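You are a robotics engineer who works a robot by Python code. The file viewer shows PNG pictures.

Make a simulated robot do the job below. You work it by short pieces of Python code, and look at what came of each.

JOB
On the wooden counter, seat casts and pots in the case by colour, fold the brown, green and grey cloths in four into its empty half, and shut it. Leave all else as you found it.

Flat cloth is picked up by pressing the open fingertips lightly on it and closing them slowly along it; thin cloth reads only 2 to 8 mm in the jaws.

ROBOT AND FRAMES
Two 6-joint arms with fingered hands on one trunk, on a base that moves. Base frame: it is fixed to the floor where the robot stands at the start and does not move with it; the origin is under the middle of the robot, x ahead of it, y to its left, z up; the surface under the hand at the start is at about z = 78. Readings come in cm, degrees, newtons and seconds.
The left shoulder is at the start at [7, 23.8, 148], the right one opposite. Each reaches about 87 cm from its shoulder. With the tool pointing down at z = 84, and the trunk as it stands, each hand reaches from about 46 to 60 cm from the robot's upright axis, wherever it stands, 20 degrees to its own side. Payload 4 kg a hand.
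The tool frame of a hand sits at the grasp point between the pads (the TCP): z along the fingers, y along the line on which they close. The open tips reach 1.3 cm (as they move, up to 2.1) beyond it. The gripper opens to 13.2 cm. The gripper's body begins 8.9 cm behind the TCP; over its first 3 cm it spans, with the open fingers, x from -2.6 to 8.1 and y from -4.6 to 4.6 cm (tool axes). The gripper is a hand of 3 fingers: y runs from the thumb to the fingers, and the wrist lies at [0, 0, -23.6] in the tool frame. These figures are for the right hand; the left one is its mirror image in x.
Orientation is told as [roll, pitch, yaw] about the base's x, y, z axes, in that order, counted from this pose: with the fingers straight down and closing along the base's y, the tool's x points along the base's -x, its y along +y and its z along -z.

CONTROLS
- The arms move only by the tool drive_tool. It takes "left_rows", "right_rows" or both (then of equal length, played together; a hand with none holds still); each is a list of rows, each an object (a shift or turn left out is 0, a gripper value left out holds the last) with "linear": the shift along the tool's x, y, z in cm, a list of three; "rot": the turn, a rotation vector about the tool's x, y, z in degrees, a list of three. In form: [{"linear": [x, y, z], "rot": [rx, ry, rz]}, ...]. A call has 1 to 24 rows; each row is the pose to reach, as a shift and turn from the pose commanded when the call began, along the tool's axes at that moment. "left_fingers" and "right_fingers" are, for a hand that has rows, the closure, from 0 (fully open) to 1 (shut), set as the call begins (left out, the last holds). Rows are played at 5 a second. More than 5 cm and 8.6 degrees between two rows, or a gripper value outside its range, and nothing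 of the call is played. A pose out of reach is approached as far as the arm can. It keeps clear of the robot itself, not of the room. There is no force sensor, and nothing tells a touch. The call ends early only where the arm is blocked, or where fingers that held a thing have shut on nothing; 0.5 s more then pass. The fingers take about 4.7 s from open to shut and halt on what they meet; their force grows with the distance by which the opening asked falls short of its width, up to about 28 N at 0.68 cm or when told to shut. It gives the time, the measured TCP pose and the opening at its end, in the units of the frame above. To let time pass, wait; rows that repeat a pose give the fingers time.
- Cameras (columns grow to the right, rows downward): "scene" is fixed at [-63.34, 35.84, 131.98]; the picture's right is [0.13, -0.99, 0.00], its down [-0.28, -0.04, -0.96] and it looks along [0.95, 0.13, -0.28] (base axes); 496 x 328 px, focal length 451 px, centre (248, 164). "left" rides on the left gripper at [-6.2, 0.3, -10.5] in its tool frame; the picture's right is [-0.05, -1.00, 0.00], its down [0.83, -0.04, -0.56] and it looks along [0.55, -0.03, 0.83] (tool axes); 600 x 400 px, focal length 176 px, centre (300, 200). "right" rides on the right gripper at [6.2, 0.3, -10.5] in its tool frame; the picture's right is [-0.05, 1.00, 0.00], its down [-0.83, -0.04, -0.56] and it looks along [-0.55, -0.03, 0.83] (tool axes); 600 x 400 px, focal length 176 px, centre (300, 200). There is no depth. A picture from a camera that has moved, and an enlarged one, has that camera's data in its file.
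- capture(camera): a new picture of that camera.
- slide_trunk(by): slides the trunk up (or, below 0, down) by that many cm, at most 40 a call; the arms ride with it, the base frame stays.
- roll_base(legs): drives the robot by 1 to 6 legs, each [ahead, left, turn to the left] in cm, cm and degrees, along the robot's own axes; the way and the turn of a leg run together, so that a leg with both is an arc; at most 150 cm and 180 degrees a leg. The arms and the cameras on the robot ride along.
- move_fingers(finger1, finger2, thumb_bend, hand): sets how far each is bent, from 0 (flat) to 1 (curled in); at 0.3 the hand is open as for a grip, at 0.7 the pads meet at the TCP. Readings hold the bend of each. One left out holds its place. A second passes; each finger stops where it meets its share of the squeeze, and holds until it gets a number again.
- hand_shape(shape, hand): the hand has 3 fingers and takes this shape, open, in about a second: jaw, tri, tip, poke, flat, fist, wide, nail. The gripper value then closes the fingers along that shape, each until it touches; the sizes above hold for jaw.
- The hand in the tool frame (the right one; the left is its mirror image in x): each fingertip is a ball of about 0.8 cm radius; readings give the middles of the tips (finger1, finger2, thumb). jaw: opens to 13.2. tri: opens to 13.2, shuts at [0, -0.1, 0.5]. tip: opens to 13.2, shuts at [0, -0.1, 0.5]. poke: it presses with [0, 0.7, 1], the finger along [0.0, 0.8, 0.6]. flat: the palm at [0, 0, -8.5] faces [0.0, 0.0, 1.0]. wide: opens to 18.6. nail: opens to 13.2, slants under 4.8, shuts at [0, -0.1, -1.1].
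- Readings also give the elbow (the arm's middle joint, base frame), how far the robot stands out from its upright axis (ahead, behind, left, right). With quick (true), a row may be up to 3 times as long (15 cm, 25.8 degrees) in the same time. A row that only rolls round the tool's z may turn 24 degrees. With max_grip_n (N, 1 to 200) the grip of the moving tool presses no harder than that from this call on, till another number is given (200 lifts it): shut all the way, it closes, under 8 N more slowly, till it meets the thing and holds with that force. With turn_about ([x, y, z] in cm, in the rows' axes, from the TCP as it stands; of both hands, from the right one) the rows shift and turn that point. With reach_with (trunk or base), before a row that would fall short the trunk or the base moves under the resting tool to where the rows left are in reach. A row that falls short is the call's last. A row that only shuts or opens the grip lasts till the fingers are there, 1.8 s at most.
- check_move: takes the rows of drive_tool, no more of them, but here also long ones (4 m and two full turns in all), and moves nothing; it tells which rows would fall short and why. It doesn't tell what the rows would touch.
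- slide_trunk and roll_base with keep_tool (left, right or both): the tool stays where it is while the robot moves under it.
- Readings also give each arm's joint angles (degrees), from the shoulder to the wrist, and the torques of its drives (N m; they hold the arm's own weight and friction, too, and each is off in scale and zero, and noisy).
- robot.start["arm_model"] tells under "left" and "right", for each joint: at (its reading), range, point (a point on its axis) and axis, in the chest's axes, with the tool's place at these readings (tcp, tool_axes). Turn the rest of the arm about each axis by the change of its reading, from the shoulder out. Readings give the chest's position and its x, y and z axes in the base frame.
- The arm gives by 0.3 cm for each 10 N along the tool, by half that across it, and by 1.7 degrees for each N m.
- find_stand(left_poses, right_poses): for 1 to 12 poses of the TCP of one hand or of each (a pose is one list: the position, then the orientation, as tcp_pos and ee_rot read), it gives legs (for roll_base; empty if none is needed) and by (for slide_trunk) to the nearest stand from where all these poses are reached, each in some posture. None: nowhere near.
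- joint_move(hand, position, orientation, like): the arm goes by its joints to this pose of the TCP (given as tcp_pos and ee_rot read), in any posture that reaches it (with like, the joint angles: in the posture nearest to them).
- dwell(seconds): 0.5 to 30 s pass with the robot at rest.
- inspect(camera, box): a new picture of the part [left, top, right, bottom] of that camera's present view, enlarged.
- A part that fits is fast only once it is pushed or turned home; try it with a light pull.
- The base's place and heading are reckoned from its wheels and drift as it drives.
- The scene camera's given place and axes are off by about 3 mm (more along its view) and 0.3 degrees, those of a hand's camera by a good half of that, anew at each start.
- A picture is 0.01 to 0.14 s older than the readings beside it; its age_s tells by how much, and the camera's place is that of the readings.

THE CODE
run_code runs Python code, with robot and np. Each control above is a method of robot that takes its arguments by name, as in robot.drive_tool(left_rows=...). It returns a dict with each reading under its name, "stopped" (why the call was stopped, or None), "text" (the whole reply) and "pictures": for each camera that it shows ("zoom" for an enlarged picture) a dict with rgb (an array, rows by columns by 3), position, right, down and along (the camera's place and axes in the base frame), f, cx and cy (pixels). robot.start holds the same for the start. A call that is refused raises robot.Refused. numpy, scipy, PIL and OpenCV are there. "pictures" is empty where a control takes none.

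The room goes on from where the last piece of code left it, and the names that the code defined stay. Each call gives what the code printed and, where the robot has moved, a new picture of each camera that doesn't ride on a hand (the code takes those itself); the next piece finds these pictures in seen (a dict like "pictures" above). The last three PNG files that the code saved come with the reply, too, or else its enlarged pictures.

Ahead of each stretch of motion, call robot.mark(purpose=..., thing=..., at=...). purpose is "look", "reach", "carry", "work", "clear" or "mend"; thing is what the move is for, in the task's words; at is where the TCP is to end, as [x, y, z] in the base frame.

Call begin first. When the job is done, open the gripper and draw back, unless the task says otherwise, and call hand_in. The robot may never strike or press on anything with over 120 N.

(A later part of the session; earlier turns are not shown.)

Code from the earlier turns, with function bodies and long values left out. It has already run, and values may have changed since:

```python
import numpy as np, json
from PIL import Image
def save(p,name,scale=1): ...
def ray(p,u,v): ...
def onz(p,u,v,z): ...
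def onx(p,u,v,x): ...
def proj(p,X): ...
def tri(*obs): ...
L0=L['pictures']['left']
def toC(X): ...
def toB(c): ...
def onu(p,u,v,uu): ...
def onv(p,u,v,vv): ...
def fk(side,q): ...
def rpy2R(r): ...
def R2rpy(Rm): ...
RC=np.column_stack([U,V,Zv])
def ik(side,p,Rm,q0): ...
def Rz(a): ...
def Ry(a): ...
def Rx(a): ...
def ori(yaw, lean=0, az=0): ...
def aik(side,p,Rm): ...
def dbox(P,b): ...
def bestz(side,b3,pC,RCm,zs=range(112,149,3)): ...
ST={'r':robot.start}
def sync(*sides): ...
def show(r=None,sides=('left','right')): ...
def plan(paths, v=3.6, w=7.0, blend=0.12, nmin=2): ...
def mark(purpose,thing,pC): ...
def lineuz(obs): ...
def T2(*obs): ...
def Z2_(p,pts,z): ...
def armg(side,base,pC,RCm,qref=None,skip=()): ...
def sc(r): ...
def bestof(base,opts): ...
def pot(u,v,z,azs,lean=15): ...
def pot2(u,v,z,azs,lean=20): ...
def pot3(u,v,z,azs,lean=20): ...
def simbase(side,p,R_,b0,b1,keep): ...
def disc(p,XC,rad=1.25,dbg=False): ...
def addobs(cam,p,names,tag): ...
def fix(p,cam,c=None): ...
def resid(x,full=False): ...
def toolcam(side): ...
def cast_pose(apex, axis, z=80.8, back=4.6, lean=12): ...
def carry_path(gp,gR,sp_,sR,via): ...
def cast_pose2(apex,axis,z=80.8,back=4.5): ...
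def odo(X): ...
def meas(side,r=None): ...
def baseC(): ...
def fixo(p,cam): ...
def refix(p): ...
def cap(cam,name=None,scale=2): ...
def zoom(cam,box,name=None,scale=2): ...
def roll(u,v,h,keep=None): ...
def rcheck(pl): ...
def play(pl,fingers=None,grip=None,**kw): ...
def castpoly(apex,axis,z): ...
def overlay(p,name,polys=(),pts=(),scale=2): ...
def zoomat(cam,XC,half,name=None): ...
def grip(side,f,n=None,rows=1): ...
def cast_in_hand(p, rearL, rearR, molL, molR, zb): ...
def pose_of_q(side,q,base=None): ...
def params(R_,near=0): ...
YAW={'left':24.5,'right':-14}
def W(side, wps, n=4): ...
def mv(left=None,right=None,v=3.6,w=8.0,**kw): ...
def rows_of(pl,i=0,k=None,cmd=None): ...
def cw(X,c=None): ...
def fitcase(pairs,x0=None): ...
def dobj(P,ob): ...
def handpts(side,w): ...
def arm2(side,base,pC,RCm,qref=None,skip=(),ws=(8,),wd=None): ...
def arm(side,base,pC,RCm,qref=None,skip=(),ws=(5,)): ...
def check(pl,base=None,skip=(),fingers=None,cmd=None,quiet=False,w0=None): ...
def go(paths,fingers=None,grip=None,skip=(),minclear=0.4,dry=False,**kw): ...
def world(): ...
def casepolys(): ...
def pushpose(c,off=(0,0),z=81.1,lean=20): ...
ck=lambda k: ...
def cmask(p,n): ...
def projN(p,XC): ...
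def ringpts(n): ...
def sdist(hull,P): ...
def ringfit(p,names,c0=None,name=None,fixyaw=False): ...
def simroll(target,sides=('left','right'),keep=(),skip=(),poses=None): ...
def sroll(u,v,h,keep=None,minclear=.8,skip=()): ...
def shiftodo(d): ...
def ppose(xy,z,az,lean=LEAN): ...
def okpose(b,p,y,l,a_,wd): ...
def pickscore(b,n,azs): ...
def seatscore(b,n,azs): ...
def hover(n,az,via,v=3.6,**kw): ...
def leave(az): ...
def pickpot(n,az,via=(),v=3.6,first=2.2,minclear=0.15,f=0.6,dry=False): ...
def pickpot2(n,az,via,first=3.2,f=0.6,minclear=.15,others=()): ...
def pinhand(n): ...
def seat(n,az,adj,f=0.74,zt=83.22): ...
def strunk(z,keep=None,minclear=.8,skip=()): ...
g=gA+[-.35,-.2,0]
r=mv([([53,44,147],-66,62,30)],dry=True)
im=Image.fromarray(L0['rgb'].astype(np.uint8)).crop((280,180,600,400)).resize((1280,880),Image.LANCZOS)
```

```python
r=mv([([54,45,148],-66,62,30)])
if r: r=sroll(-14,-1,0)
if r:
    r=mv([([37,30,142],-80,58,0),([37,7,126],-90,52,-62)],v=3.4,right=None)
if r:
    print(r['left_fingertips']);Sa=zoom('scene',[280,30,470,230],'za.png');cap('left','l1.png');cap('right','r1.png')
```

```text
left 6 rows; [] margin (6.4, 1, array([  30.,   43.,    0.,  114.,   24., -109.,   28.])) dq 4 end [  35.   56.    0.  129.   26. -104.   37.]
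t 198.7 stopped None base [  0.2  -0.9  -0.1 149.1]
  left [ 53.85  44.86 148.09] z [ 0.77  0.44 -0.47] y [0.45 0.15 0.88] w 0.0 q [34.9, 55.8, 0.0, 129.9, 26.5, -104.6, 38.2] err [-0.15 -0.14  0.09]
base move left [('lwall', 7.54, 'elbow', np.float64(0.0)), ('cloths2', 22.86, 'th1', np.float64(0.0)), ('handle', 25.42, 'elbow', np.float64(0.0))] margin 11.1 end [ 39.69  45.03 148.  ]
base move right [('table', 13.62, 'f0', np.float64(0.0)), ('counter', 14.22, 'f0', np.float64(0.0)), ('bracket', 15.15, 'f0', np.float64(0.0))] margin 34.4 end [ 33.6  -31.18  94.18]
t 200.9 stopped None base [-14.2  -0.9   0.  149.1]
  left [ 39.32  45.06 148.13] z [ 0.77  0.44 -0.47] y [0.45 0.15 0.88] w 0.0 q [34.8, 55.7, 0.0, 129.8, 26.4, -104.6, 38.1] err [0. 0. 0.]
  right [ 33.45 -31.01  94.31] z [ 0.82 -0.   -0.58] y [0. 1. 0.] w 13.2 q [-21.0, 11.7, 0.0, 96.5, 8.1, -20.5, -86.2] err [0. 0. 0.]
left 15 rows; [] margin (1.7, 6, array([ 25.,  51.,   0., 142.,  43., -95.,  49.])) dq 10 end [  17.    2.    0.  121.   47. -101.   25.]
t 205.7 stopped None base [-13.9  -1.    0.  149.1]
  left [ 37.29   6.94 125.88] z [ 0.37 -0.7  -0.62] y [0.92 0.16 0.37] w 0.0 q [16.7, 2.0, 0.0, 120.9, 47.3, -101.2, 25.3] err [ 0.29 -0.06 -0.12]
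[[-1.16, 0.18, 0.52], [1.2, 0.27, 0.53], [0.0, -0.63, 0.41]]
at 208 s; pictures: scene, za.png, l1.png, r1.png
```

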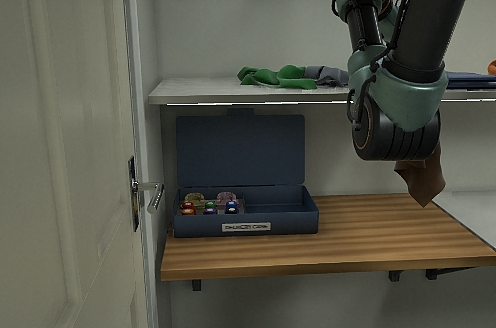

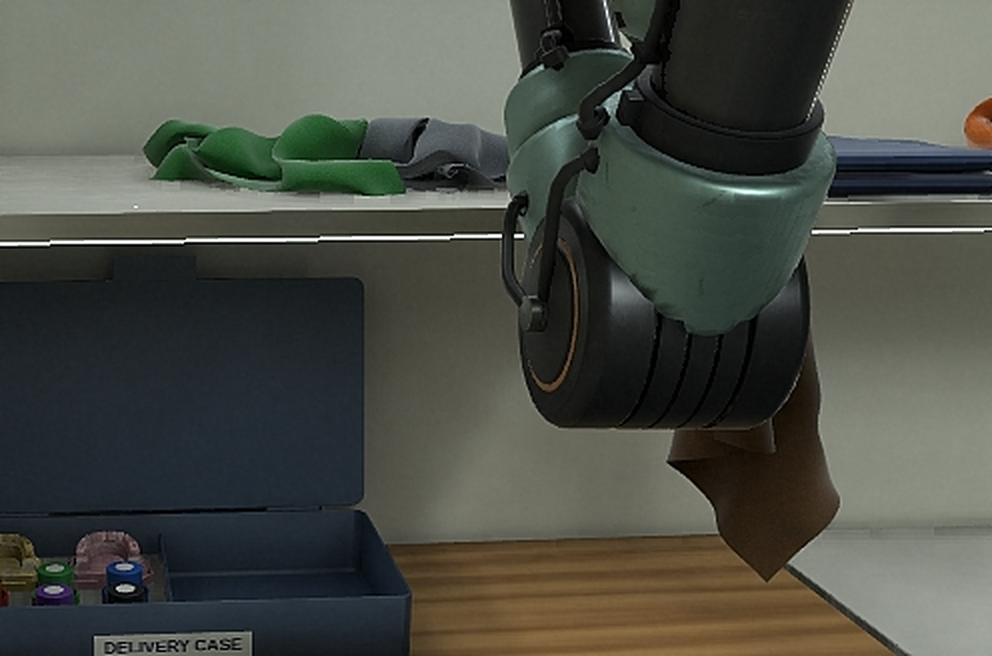

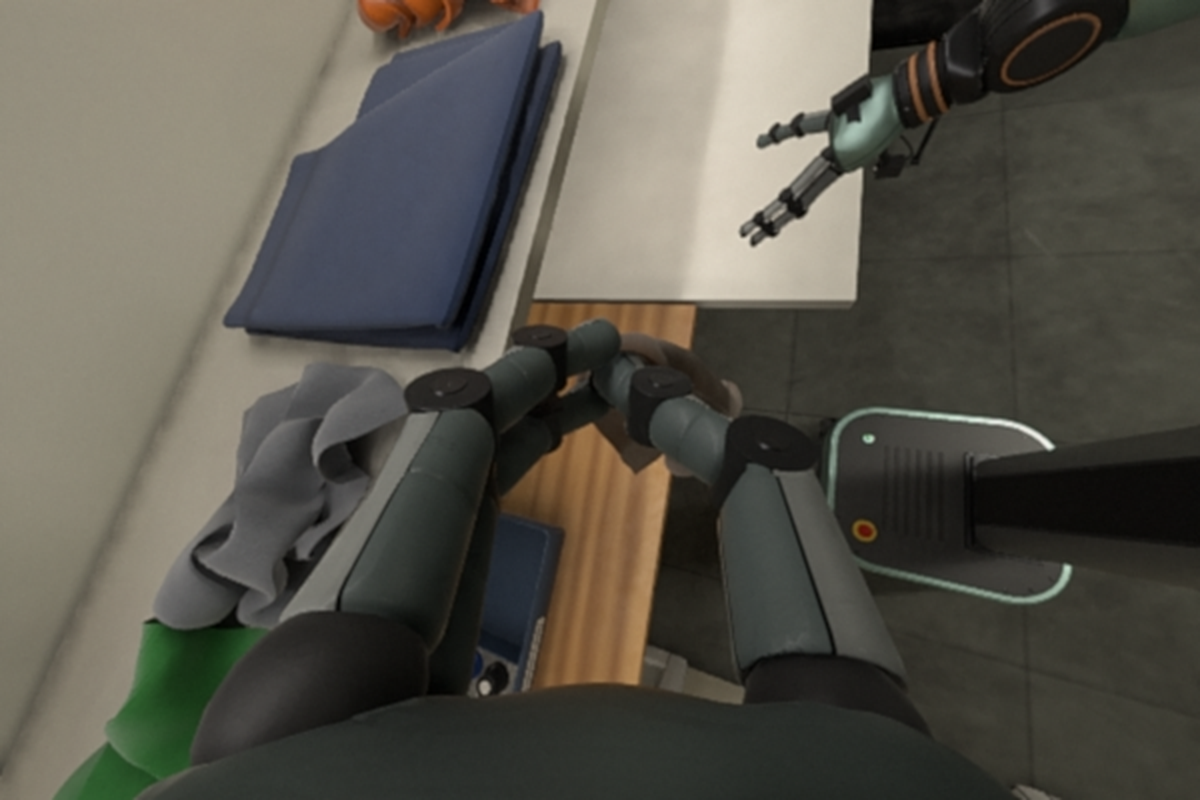

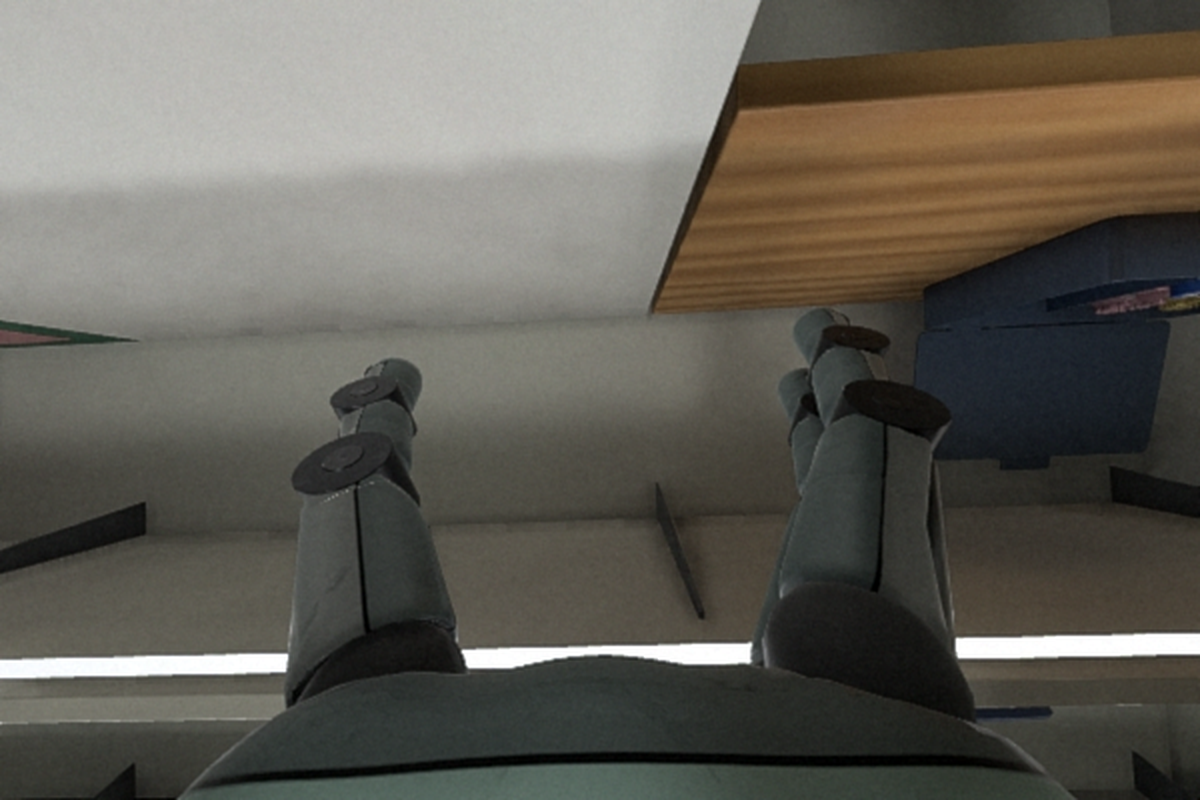

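```python
print('bottom',toC(onu(Sa,768/2,582/2,37)),'side',toC(onu(Sa,667/2,462/2,37)),toC(onu(Sa,775/2,452/2,33)))
mark('reach','brown cloth',[36,2,103])
ST['r']=robot.hand_shape(shape='tip',hand='right');YAW['right']=0
r=mv(right=[([25,-12,104],-135,78,45)],fingers={'right':0.68},w=8.2)
if r: Ra=cap('right','r1.png');Sa=zoom('scene',[370,130,470,215],'za.png');La=zoom('left',[260,140,410,260],'l1.png')
```

```text
bottom [37.    0.84 93.49] side [ 37.     8.83 102.37] [ 33.     3.5  104.14]
right 22 rows; [] margin (30.5, 22, array([-31.,   7.,   0., 105.,  96., -42., -10.])) dq 6 end [-31.   7.   0. 105.  96. -42. -10.]
t 214.5 stopped None base [-13.9  -1.    0.  149.1]
  right [ 25.14 -12.06 103.95] z [ 0.69  0.69 -0.21] y [ 0.71 -0.71 -0.  ] w 4.15 q [-31.0, 7.9, 0.0, 105.4, 96.6, -41.6, -10.2] err [ 0.14 -0.06 -0.05]
at 214 s; pictures: scene, r1.png, za.png, l1.png
```

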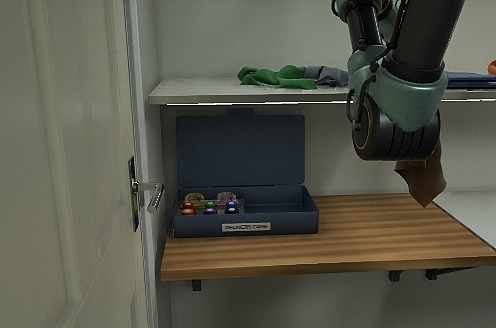

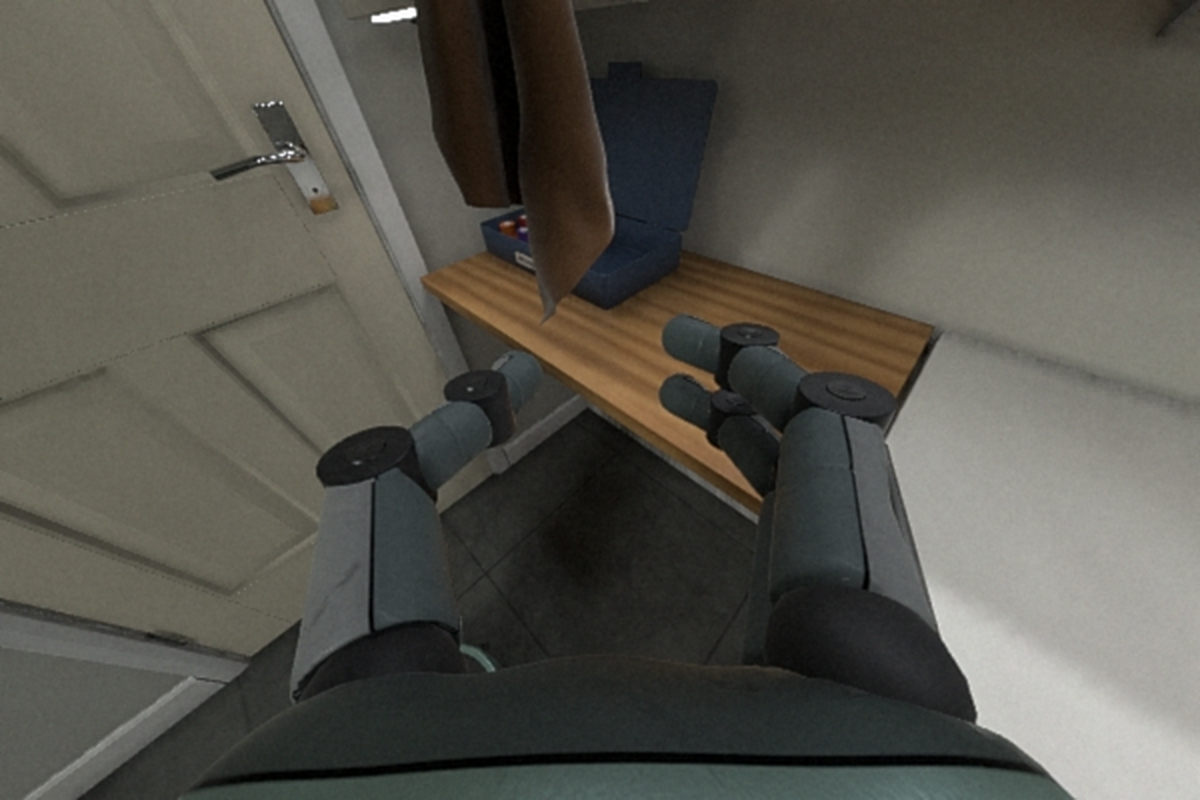

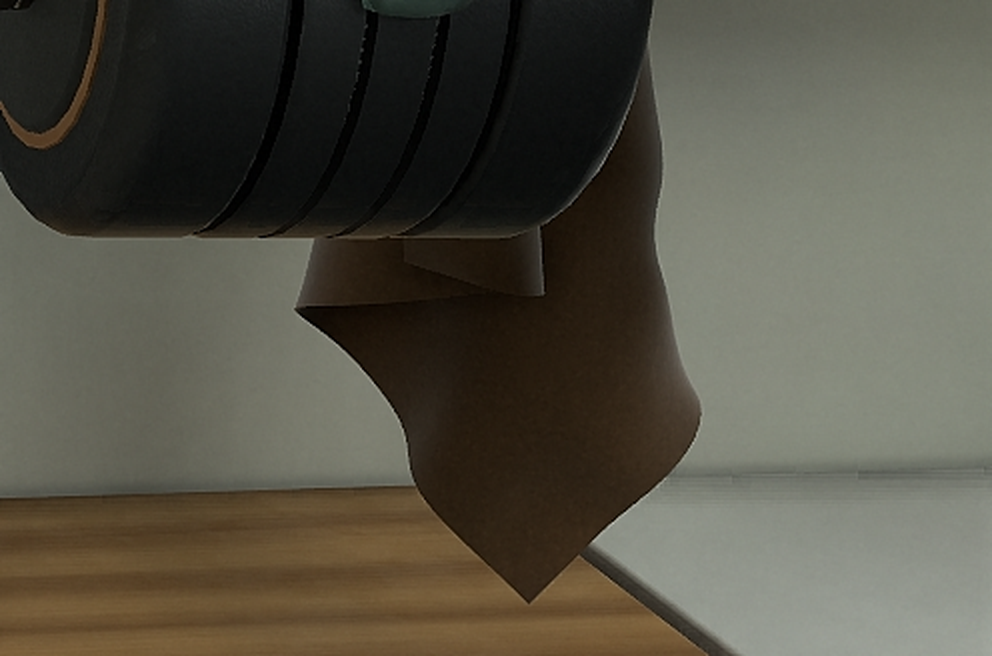

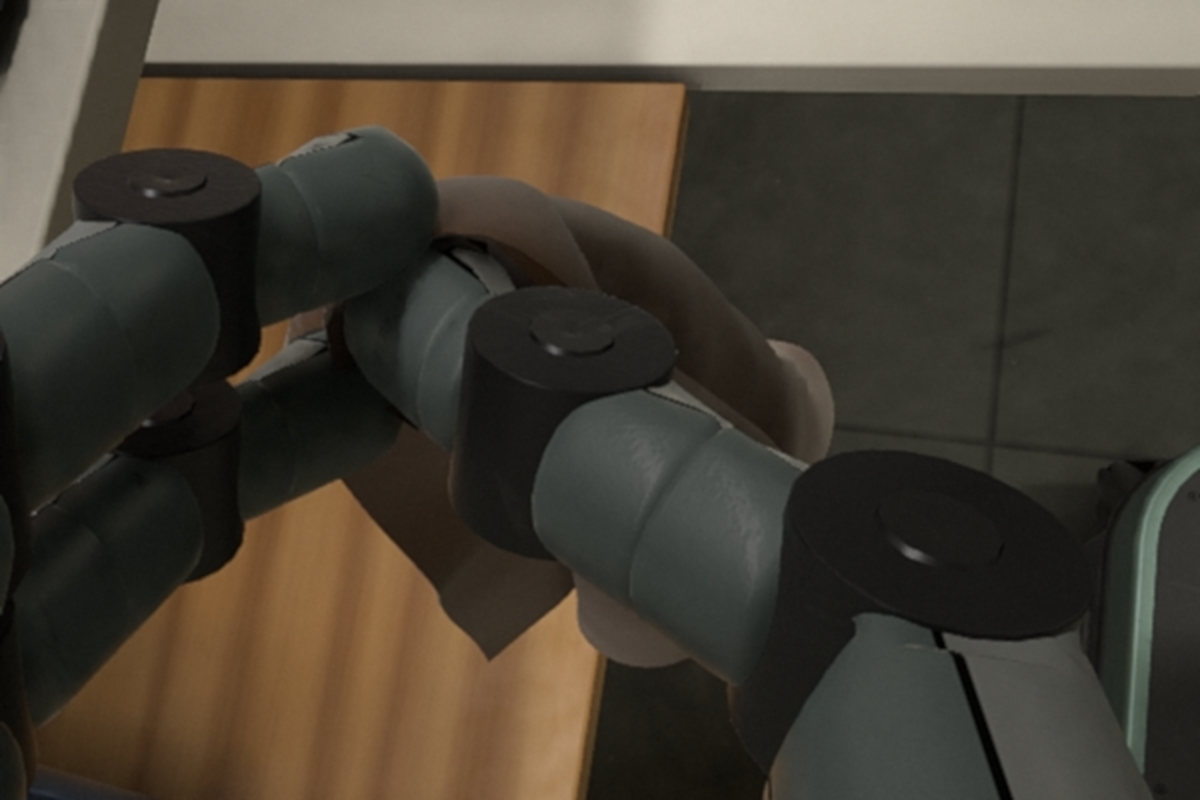

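```python
show()
import inspect as _ins
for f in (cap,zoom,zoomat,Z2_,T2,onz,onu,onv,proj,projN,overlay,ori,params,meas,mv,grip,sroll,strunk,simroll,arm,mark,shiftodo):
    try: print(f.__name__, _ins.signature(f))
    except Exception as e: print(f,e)
S0=cap('scene','S0'); R0=cap('right','R0'); L0=cap('left','L0')
```

```text
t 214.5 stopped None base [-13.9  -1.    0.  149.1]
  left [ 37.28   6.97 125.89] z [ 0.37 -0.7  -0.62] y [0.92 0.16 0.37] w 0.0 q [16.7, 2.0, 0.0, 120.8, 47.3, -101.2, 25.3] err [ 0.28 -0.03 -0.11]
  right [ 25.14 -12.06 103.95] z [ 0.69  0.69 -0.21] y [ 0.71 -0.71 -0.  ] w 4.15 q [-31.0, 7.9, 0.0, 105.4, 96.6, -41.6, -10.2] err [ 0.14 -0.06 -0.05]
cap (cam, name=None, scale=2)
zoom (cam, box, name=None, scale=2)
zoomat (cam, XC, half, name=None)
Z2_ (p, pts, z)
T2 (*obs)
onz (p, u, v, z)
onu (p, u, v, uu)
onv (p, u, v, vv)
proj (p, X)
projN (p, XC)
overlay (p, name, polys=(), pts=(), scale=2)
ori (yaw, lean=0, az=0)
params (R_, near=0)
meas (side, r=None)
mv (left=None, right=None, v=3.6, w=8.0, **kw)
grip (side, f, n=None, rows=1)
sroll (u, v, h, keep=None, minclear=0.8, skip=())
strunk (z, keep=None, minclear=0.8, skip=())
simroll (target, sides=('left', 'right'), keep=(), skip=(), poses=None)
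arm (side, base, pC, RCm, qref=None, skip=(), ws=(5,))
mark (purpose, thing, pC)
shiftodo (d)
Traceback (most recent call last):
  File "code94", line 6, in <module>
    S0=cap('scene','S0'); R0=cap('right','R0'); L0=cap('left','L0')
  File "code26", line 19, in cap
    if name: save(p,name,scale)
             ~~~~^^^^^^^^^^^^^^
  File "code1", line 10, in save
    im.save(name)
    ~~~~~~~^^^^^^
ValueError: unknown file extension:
at 214 s; pictures: none, as the robot has not moved
```

```python
S0=cap('scene','S0.png'); R0=cap('right','R0.png'); L0=cap('left','L0.png')
```

```text
at 214 s; pictures: S0.png, R0.png, L0.png
```

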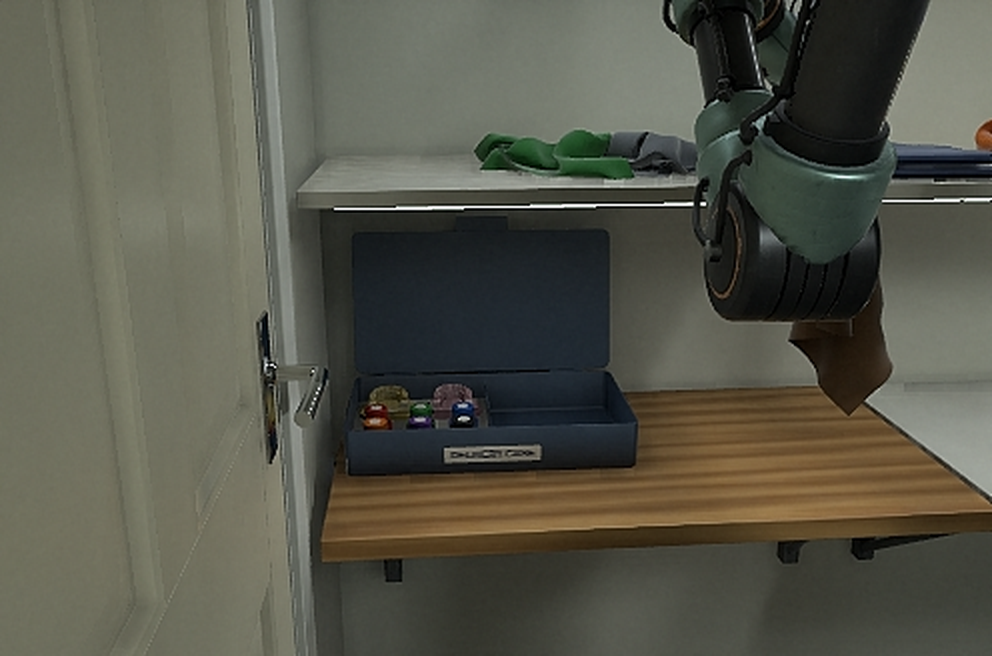

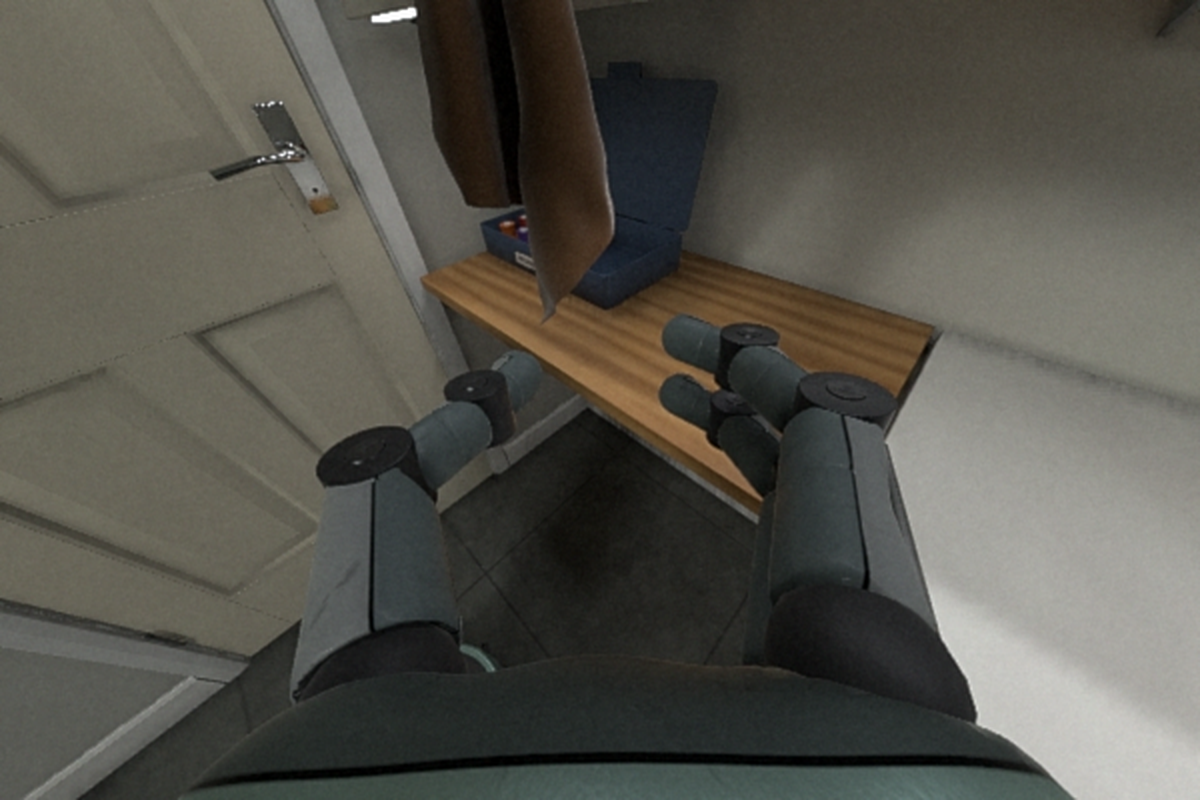

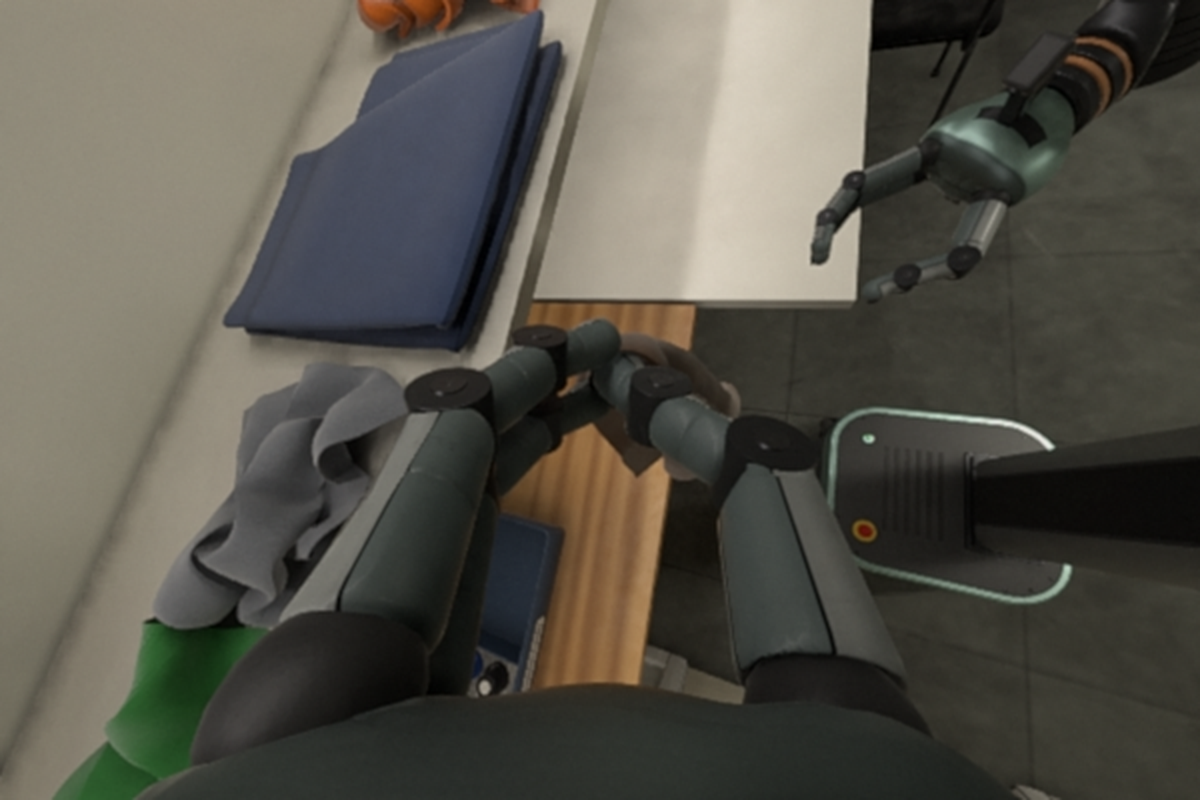

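```python
Sa=zoom('scene',[380,130,460,215],'Sa.png')
Ra=zoom('right',[190,0,340,170],'Ra.png')
La=zoom('left',[280,150,390,255],'La.png')
for p in (Sa,Ra,La): print(p['rgb'].shape, p['f'],p['cx'],p['cy'])
```

```text
(328, 496, 3) 1738.7 -415.7 131.2
(400, 600, 3) 415.3 382.4 470.6
(400, 600, 3) 672.4 166.7 190.5
at 214 s; pictures: Sa.png, Ra.png, La.png
```

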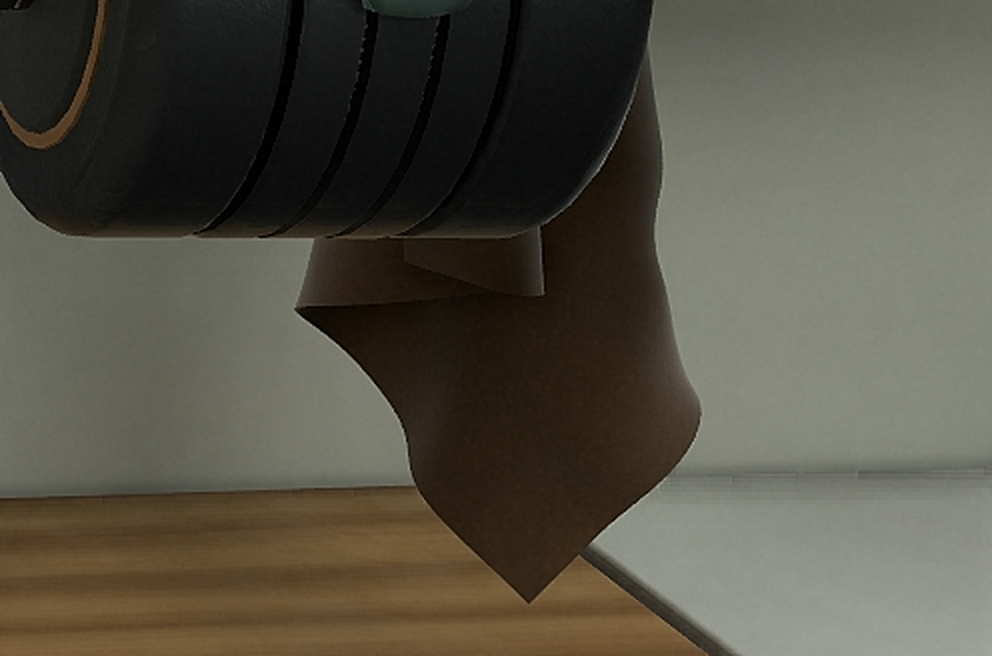

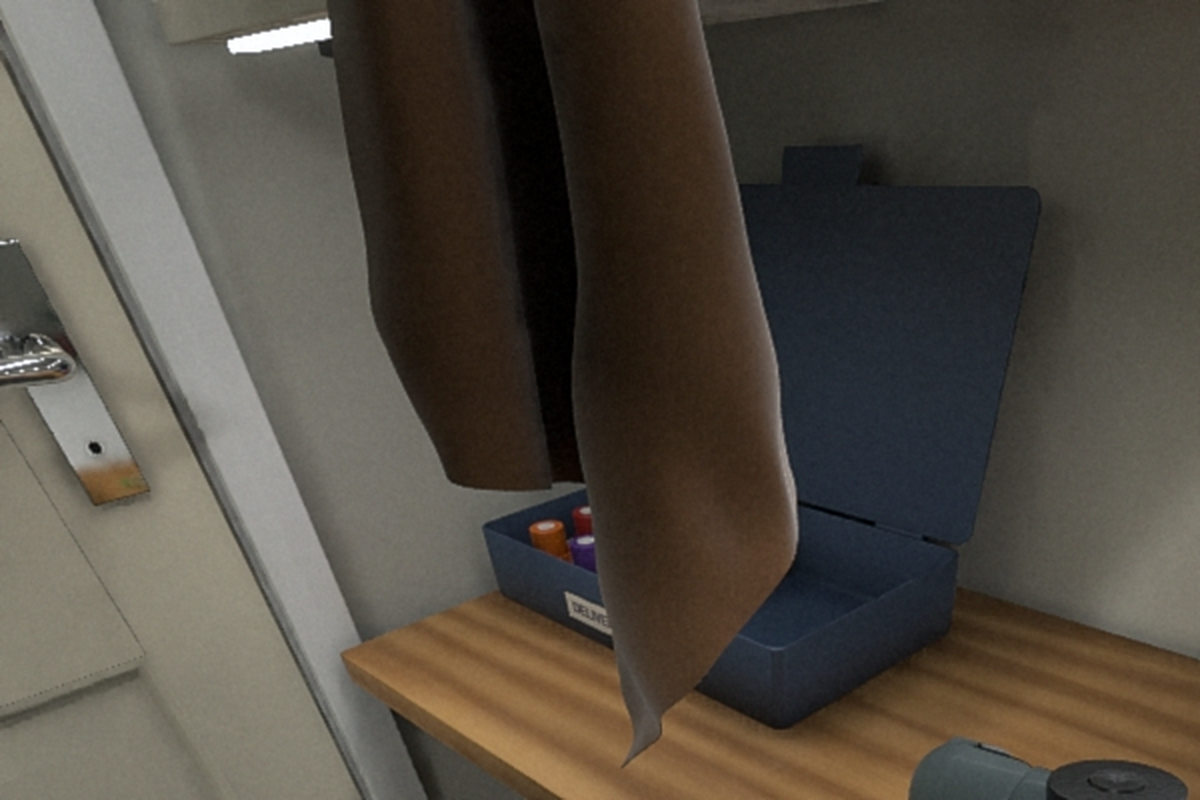

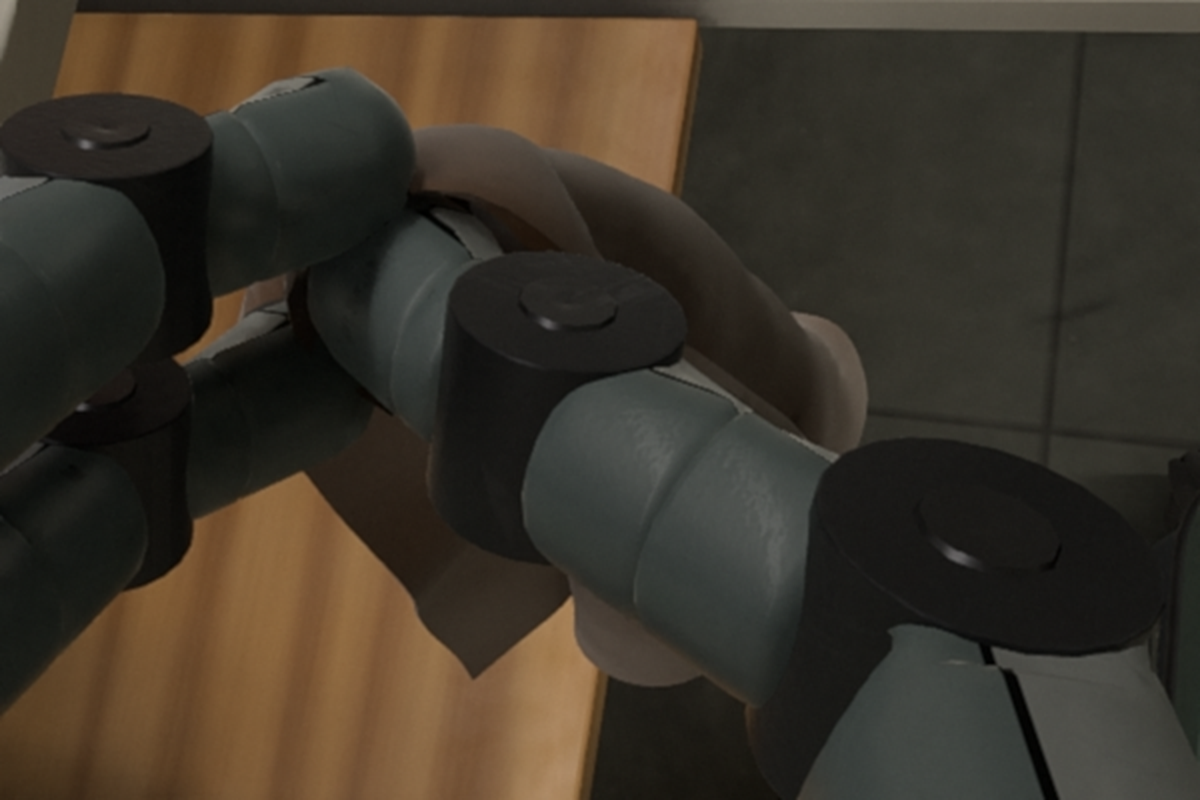

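```python
def epi(pa,u,v,pb,zs):
    out=[]
    for z in zs:
        X=np.array(Z2_(pa,[(u,v)],z)).ravel()
        out.append((np.round(X,1),np.round(np.array(projN(pb,X)).ravel()*2)))
    return out
print(T2((Sa,529,603),(Ra,623,768)))
for nm,(u,v) in dict(tipL=(296,310),corner=(405,262),fold=(543,295),bulge=(700,410)).items():
    print(nm)
    for uu in (28,31,34,37,40,43):
        X=np.array(onu(Sa,u/2,v/2,uu)).ravel()
        print('  ',np.round(X,1),np.round(np.array(projN(Ra,X)).ravel()*2),np.round(np.array(projN(La,X)).ravel()*2))
print('La corner')
for z in (108,106,104,102,100,98):
    X=np.array(onz(La,475/2,678/2,z)).ravel()
    print('  ',np.round(X,1),np.round(np.array(projN(Ra,X)).ravel()*2),np.round(np.array(projN(Sa,X)).ravel()*2))
```

```text
(array([33.29,  3.62, 95.06]), [0.14, 0.14])
tipL
Traceback (most recent call last):
  File "code97", line 12, in <module>
    print('  ',np.round(X,1),np.round(np.array(projN(Ra,X)).ravel()*2),np.round(np.array(projN(La,X)).ravel()*2))
                                               ~~~~~^^^^^^
  File "code46", line 7, in projN
    d=(np.array(XC)@RC.T)-p['position'];a_=d@p['along'];return np.stack([p['cx']+p['f']*(d@p['right'])/a_,p['cy']+p['f']*(d@p['down'])/a_],1),a_
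                                                               ~~~~~~~~^^^^^^^^^^^^^^^^^^^^^^^^^^^^^^^^^^^^^^^^^^^^^^^^^^^^^^^^^^^^^^^^^^^^^^
numpy.exceptions.AxisError: axis 1 is out of bounds for array of dimension 1
at 214 s; pictures: none, as the robot has not moved
```

```python
def P2(p,X): return np.round(projN(p,np.atleast_2d(X))[0][0]*2)
def ray2(p,u,v):
    d=p['along']+p['right']*(u/2-p['cx'])/p['f']+p['down']*(v/2-p['cy'])/p['f']
    return np.array(p['position'])@RC, (d/np.linalg.norm(d))@RC
def on2(p,u,v,ax,val):
    o,d=ray2(p,u,v); return o+d*(val-o[ax])/d[ax]
print(P2(Sa,[33.29,3.62,95.06]),P2(Ra,[33.29,3.62,95.06]),on2(Sa,529,603,0,33.29))
for nm,(u,v) in dict(tipL=(296,310),corner=(405,262),fold=(543,295),bulge=(700,410)).items():
    print(nm)
    for uu in (25,28,31,34,37,40,43):
        X=on2(Sa,u,v,0,uu)
        print('  ',np.round(X,1),P2(Ra,X),P2(La,X))
print('La corner')
for z in (108,106,104,102,100,98):
    X=on2(La,475,678,2,z)
    print('  ',np.round(X,1),P2(Ra,X),P2(Sa,X))
```

```text
[527. 598.] [623. 772.] [33.29  3.54 94.91]
tipL
   [ 25.   14.6 106.4] [ 91. 426.] [1261. 1115.]
   [ 28.   13.4 105.4] [230. 445.] [1067.  983.]
   [ 31.   12.1 104.5] [353. 462.] [903. 871.]
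   [ 34.   10.8 103.5] [464. 477.] [764. 776.]
   [ 37.    9.5 102.5] [564. 490.] [644. 694.]
   [ 40.    8.2 101.6] [655. 502.] [539. 623.]
   [ 43.    6.9 100.6] [738. 514.] [446. 560.]
corner
   [ 25.   12.  107.6] [ 93. 391.] [1290.  967.]
   [ 28.   10.6 106.6] [246. 413.] [1090.  840.]
   [ 31.    9.2 105.7] [381. 432.] [922. 733.]
   [ 34.    7.8 104.8] [501. 449.] [779. 641.]
   [ 37.    6.4 103.9] [610. 464.] [656. 563.]
   [ 40.   5. 103.] [708. 478.] [549. 494.]
   [ 43.    3.6 102. ] [798. 490.] [454. 434.]
fold
   [ 25.    8.4 106.6] [161. 456.] [1284.  754.]
   [ 28.    6.9 105.7] [320. 476.] [1097.  645.]
   [ 31.    5.3 104.7] [461. 495.] [938. 552.]
   [ 34.    3.8 103.7] [587. 512.] [802. 473.]
   [ 37.    2.3 102.8] [699. 527.] [685. 405.]
   [ 40.    0.7 101.8] [801. 540.] [582. 345.]
   [ 43.   -0.8 100.9] [894. 552.] [492. 293.]
bulge
   [ 25.    4.  103.5] [295. 628.] [1249.  542.]
   [ 28.    2.3 102.4] [450. 644.] [1087.  455.]
   [ 31.    0.6 101.3] [589. 659.] [948. 381.]
   [ 34.   -1.1 100.2] [712. 672.] [827. 318.]
   [37.  -2.8 99.2] [822. 684.] [723. 262.]
   [40.  -4.5 98.1] [922. 695.] [630. 213.]
   [43.  -6.2 97. ] [1013.  705.] [548. 169.]
La corner
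   [ 39.8   9.9 108. ] [589. 284.] [259.  99.]
   [ 40.3   9.9 106. ] [612. 354.] [247. 162.]
   [ 40.8   9.9 104. ] [632. 416.] [236. 224.]
   [ 41.3   9.9 102. ] [651. 472.] [224. 285.]
   [ 41.8   9.9 100. ] [667. 523.] [213. 344.]
   [42.3  9.9 98. ] [682. 569.] [202. 402.]
at 214 s; pictures: none, as the robot has not moved
```

```python
mark('work','brown cloth',[37.3,6.9,125.9])
r=mv(left=[([37.3,6.9,125.9],10,52,-62)],w=8.0)
show()
Sa=zoom('scene',[380,130,460,215],'Sa.png')
Ra=zoom('right',[190,0,340,170],'Ra.png')
La=cap('left','La.png')
```

```text
left 14 rows; [] margin (14.1, 1, array([  16.,    2.,    0.,  121.,   48., -101.,   28.])) dq 8 end [  17.    2.    0.  120.   47. -101.  125.]
t 217.5 stopped None base [-13.9  -1.    0.  149.1]
  left [ 37.61   6.88 125.83] z [ 0.37 -0.7  -0.62] y [-0.    0.66 -0.75] w 0.0 q [17.0, 1.6, 0.0, 120.3, 46.8, -101.0, 125.0] err [ 0.31 -0.02 -0.07]
t 217.5 stopped None base [-13.9  -1.    0.  149.1]
  left [ 37.61   6.88 125.83] z [ 0.37 -0.7  -0.62] y [-0.    0.66 -0.75] w 0.0 q [17.0, 1.6, 0.0, 120.3, 46.8, -101.0, 125.0] err [ 0.31 -0.02 -0.07]
  right [ 25.18 -12.1  103.95] z [ 0.69  0.69 -0.21] y [ 0.71 -0.71  0.  ] w 4.15 q [-30.9, 8.0, 0.0, 105.4, 96.5, -41.6, -10.2] err [ 0.18 -0.1  -0.05]
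at 219 s; pictures: scene, Sa.png, Ra.png, La.png
```

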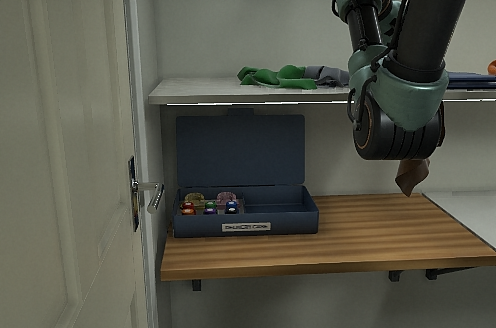

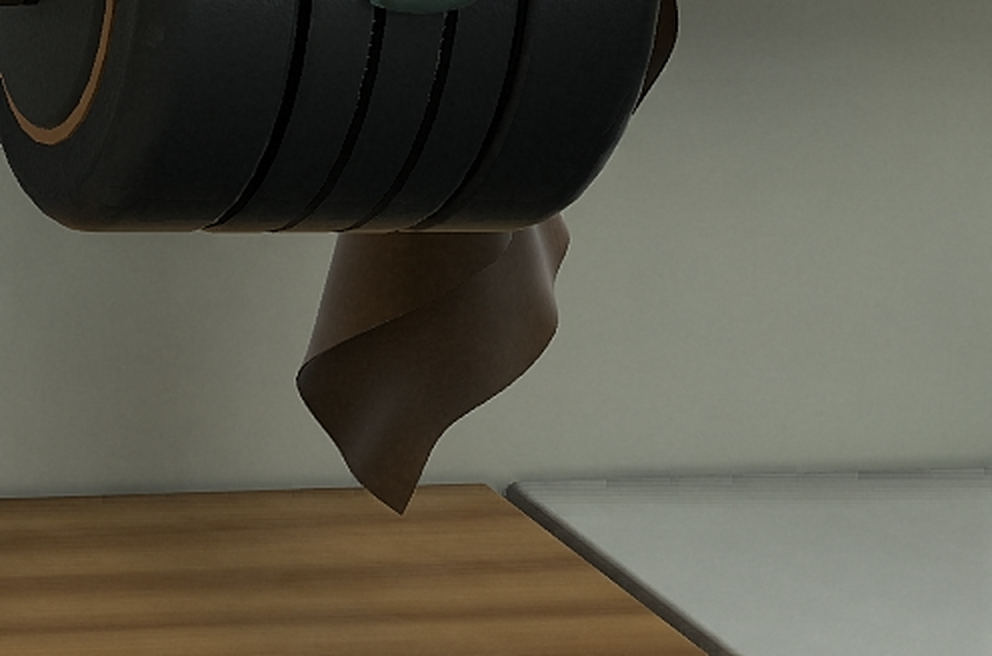

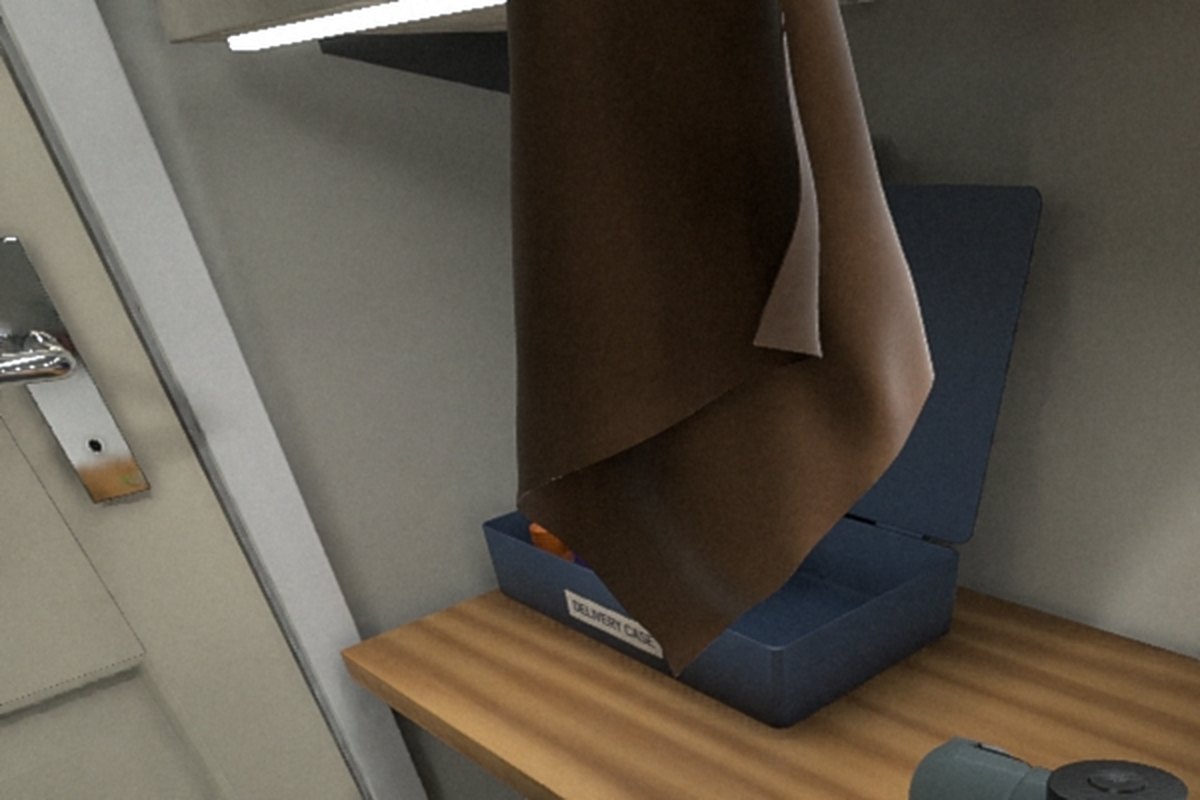

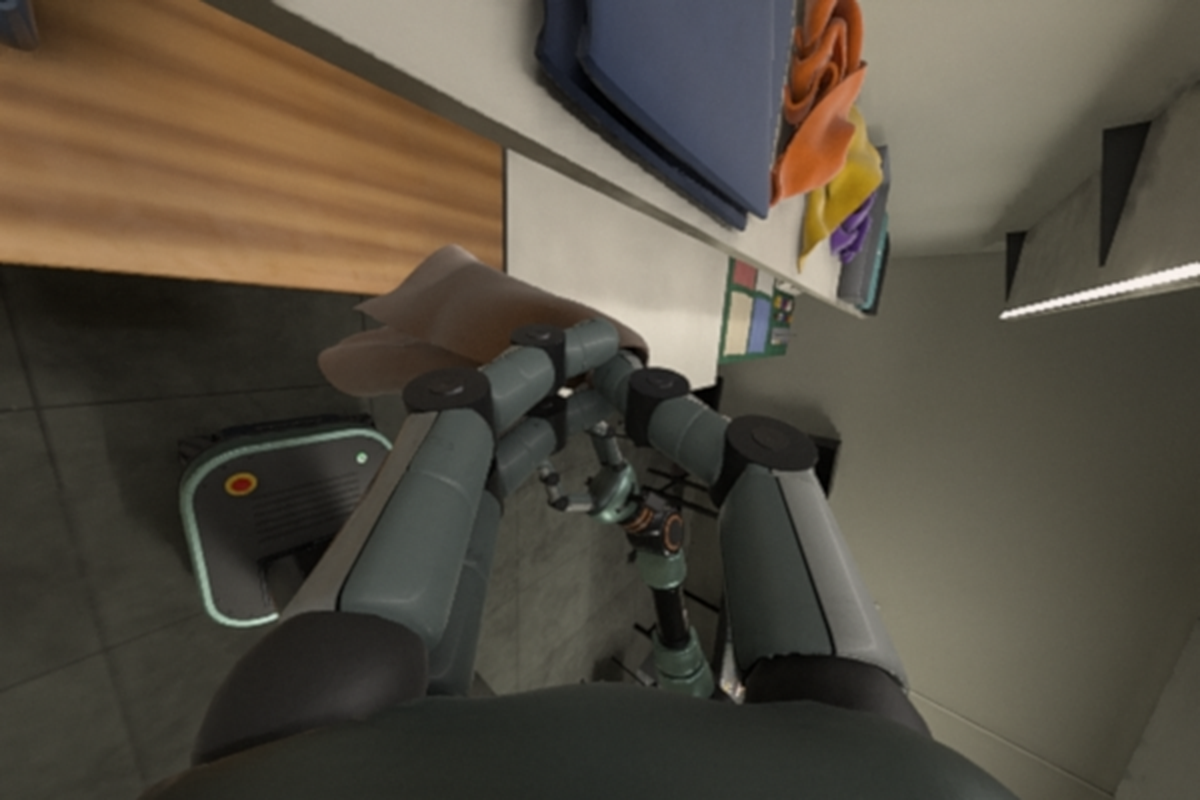

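```python
La=zoom('left',[150,110,350,240],'La.png')
Rb=zoom('right',[270,20,330,100],'Rb.png')
print(T2((Sa,402,514),(Ra,677,678)),T2((Sa,298,378),(Ra,520,497)))
for uu in (30,32,34,36,38,40):
    X=on2(Ra,754,345,0,uu); print(np.round(X,1),P2(Sa,X),P2(La,X))
print()
for uu in (30,32,34,36,38,40):
    X=on2(Ra,822,357,0,uu); print(np.round(X,1),P2(Sa,X),P2(La,X))
print(ray2(Ra,754,345))
```

```text
(array([37.79,  5.44, 96.1 ]), [0.14, 0.14]) (array([ 35.37,  10.13, 101.84]), [0.73, 0.73])
[ 30.   -7.7 109.5] [1060.  119.] [805. 615.]
[ 32.   -5.7 109. ] [940. 121.] [750. 561.]
[ 34.   -3.6 108.5] [825. 123.] [688. 502.]
[ 36.   -1.6 108. ] [714. 124.] [621. 436.]
[ 38.    0.4 107.5] [608. 126.] [545. 362.]
[ 40.    2.4 107. ] [506. 127.] [460. 280.]

[ 30.   -9.1 109.4] [1111.  119.] [834. 608.]
[ 32.   -7.3 108.9] [999. 121.] [787. 554.]
[ 34.   -5.5 108.4] [892. 122.] [736. 496.]
[ 36.   -3.8 107.9] [789. 124.] [681. 432.]
[ 38.   -2.  107.4] [690. 125.] [620. 363.]
[ 40.   -0.2 106.9] [594. 126.] [554. 287.]
(array([ 19.19, -18.65, 112.17]), array([ 0.69,  0.7 , -0.17]))
at 219 s; pictures: La.png, Rb.png
```

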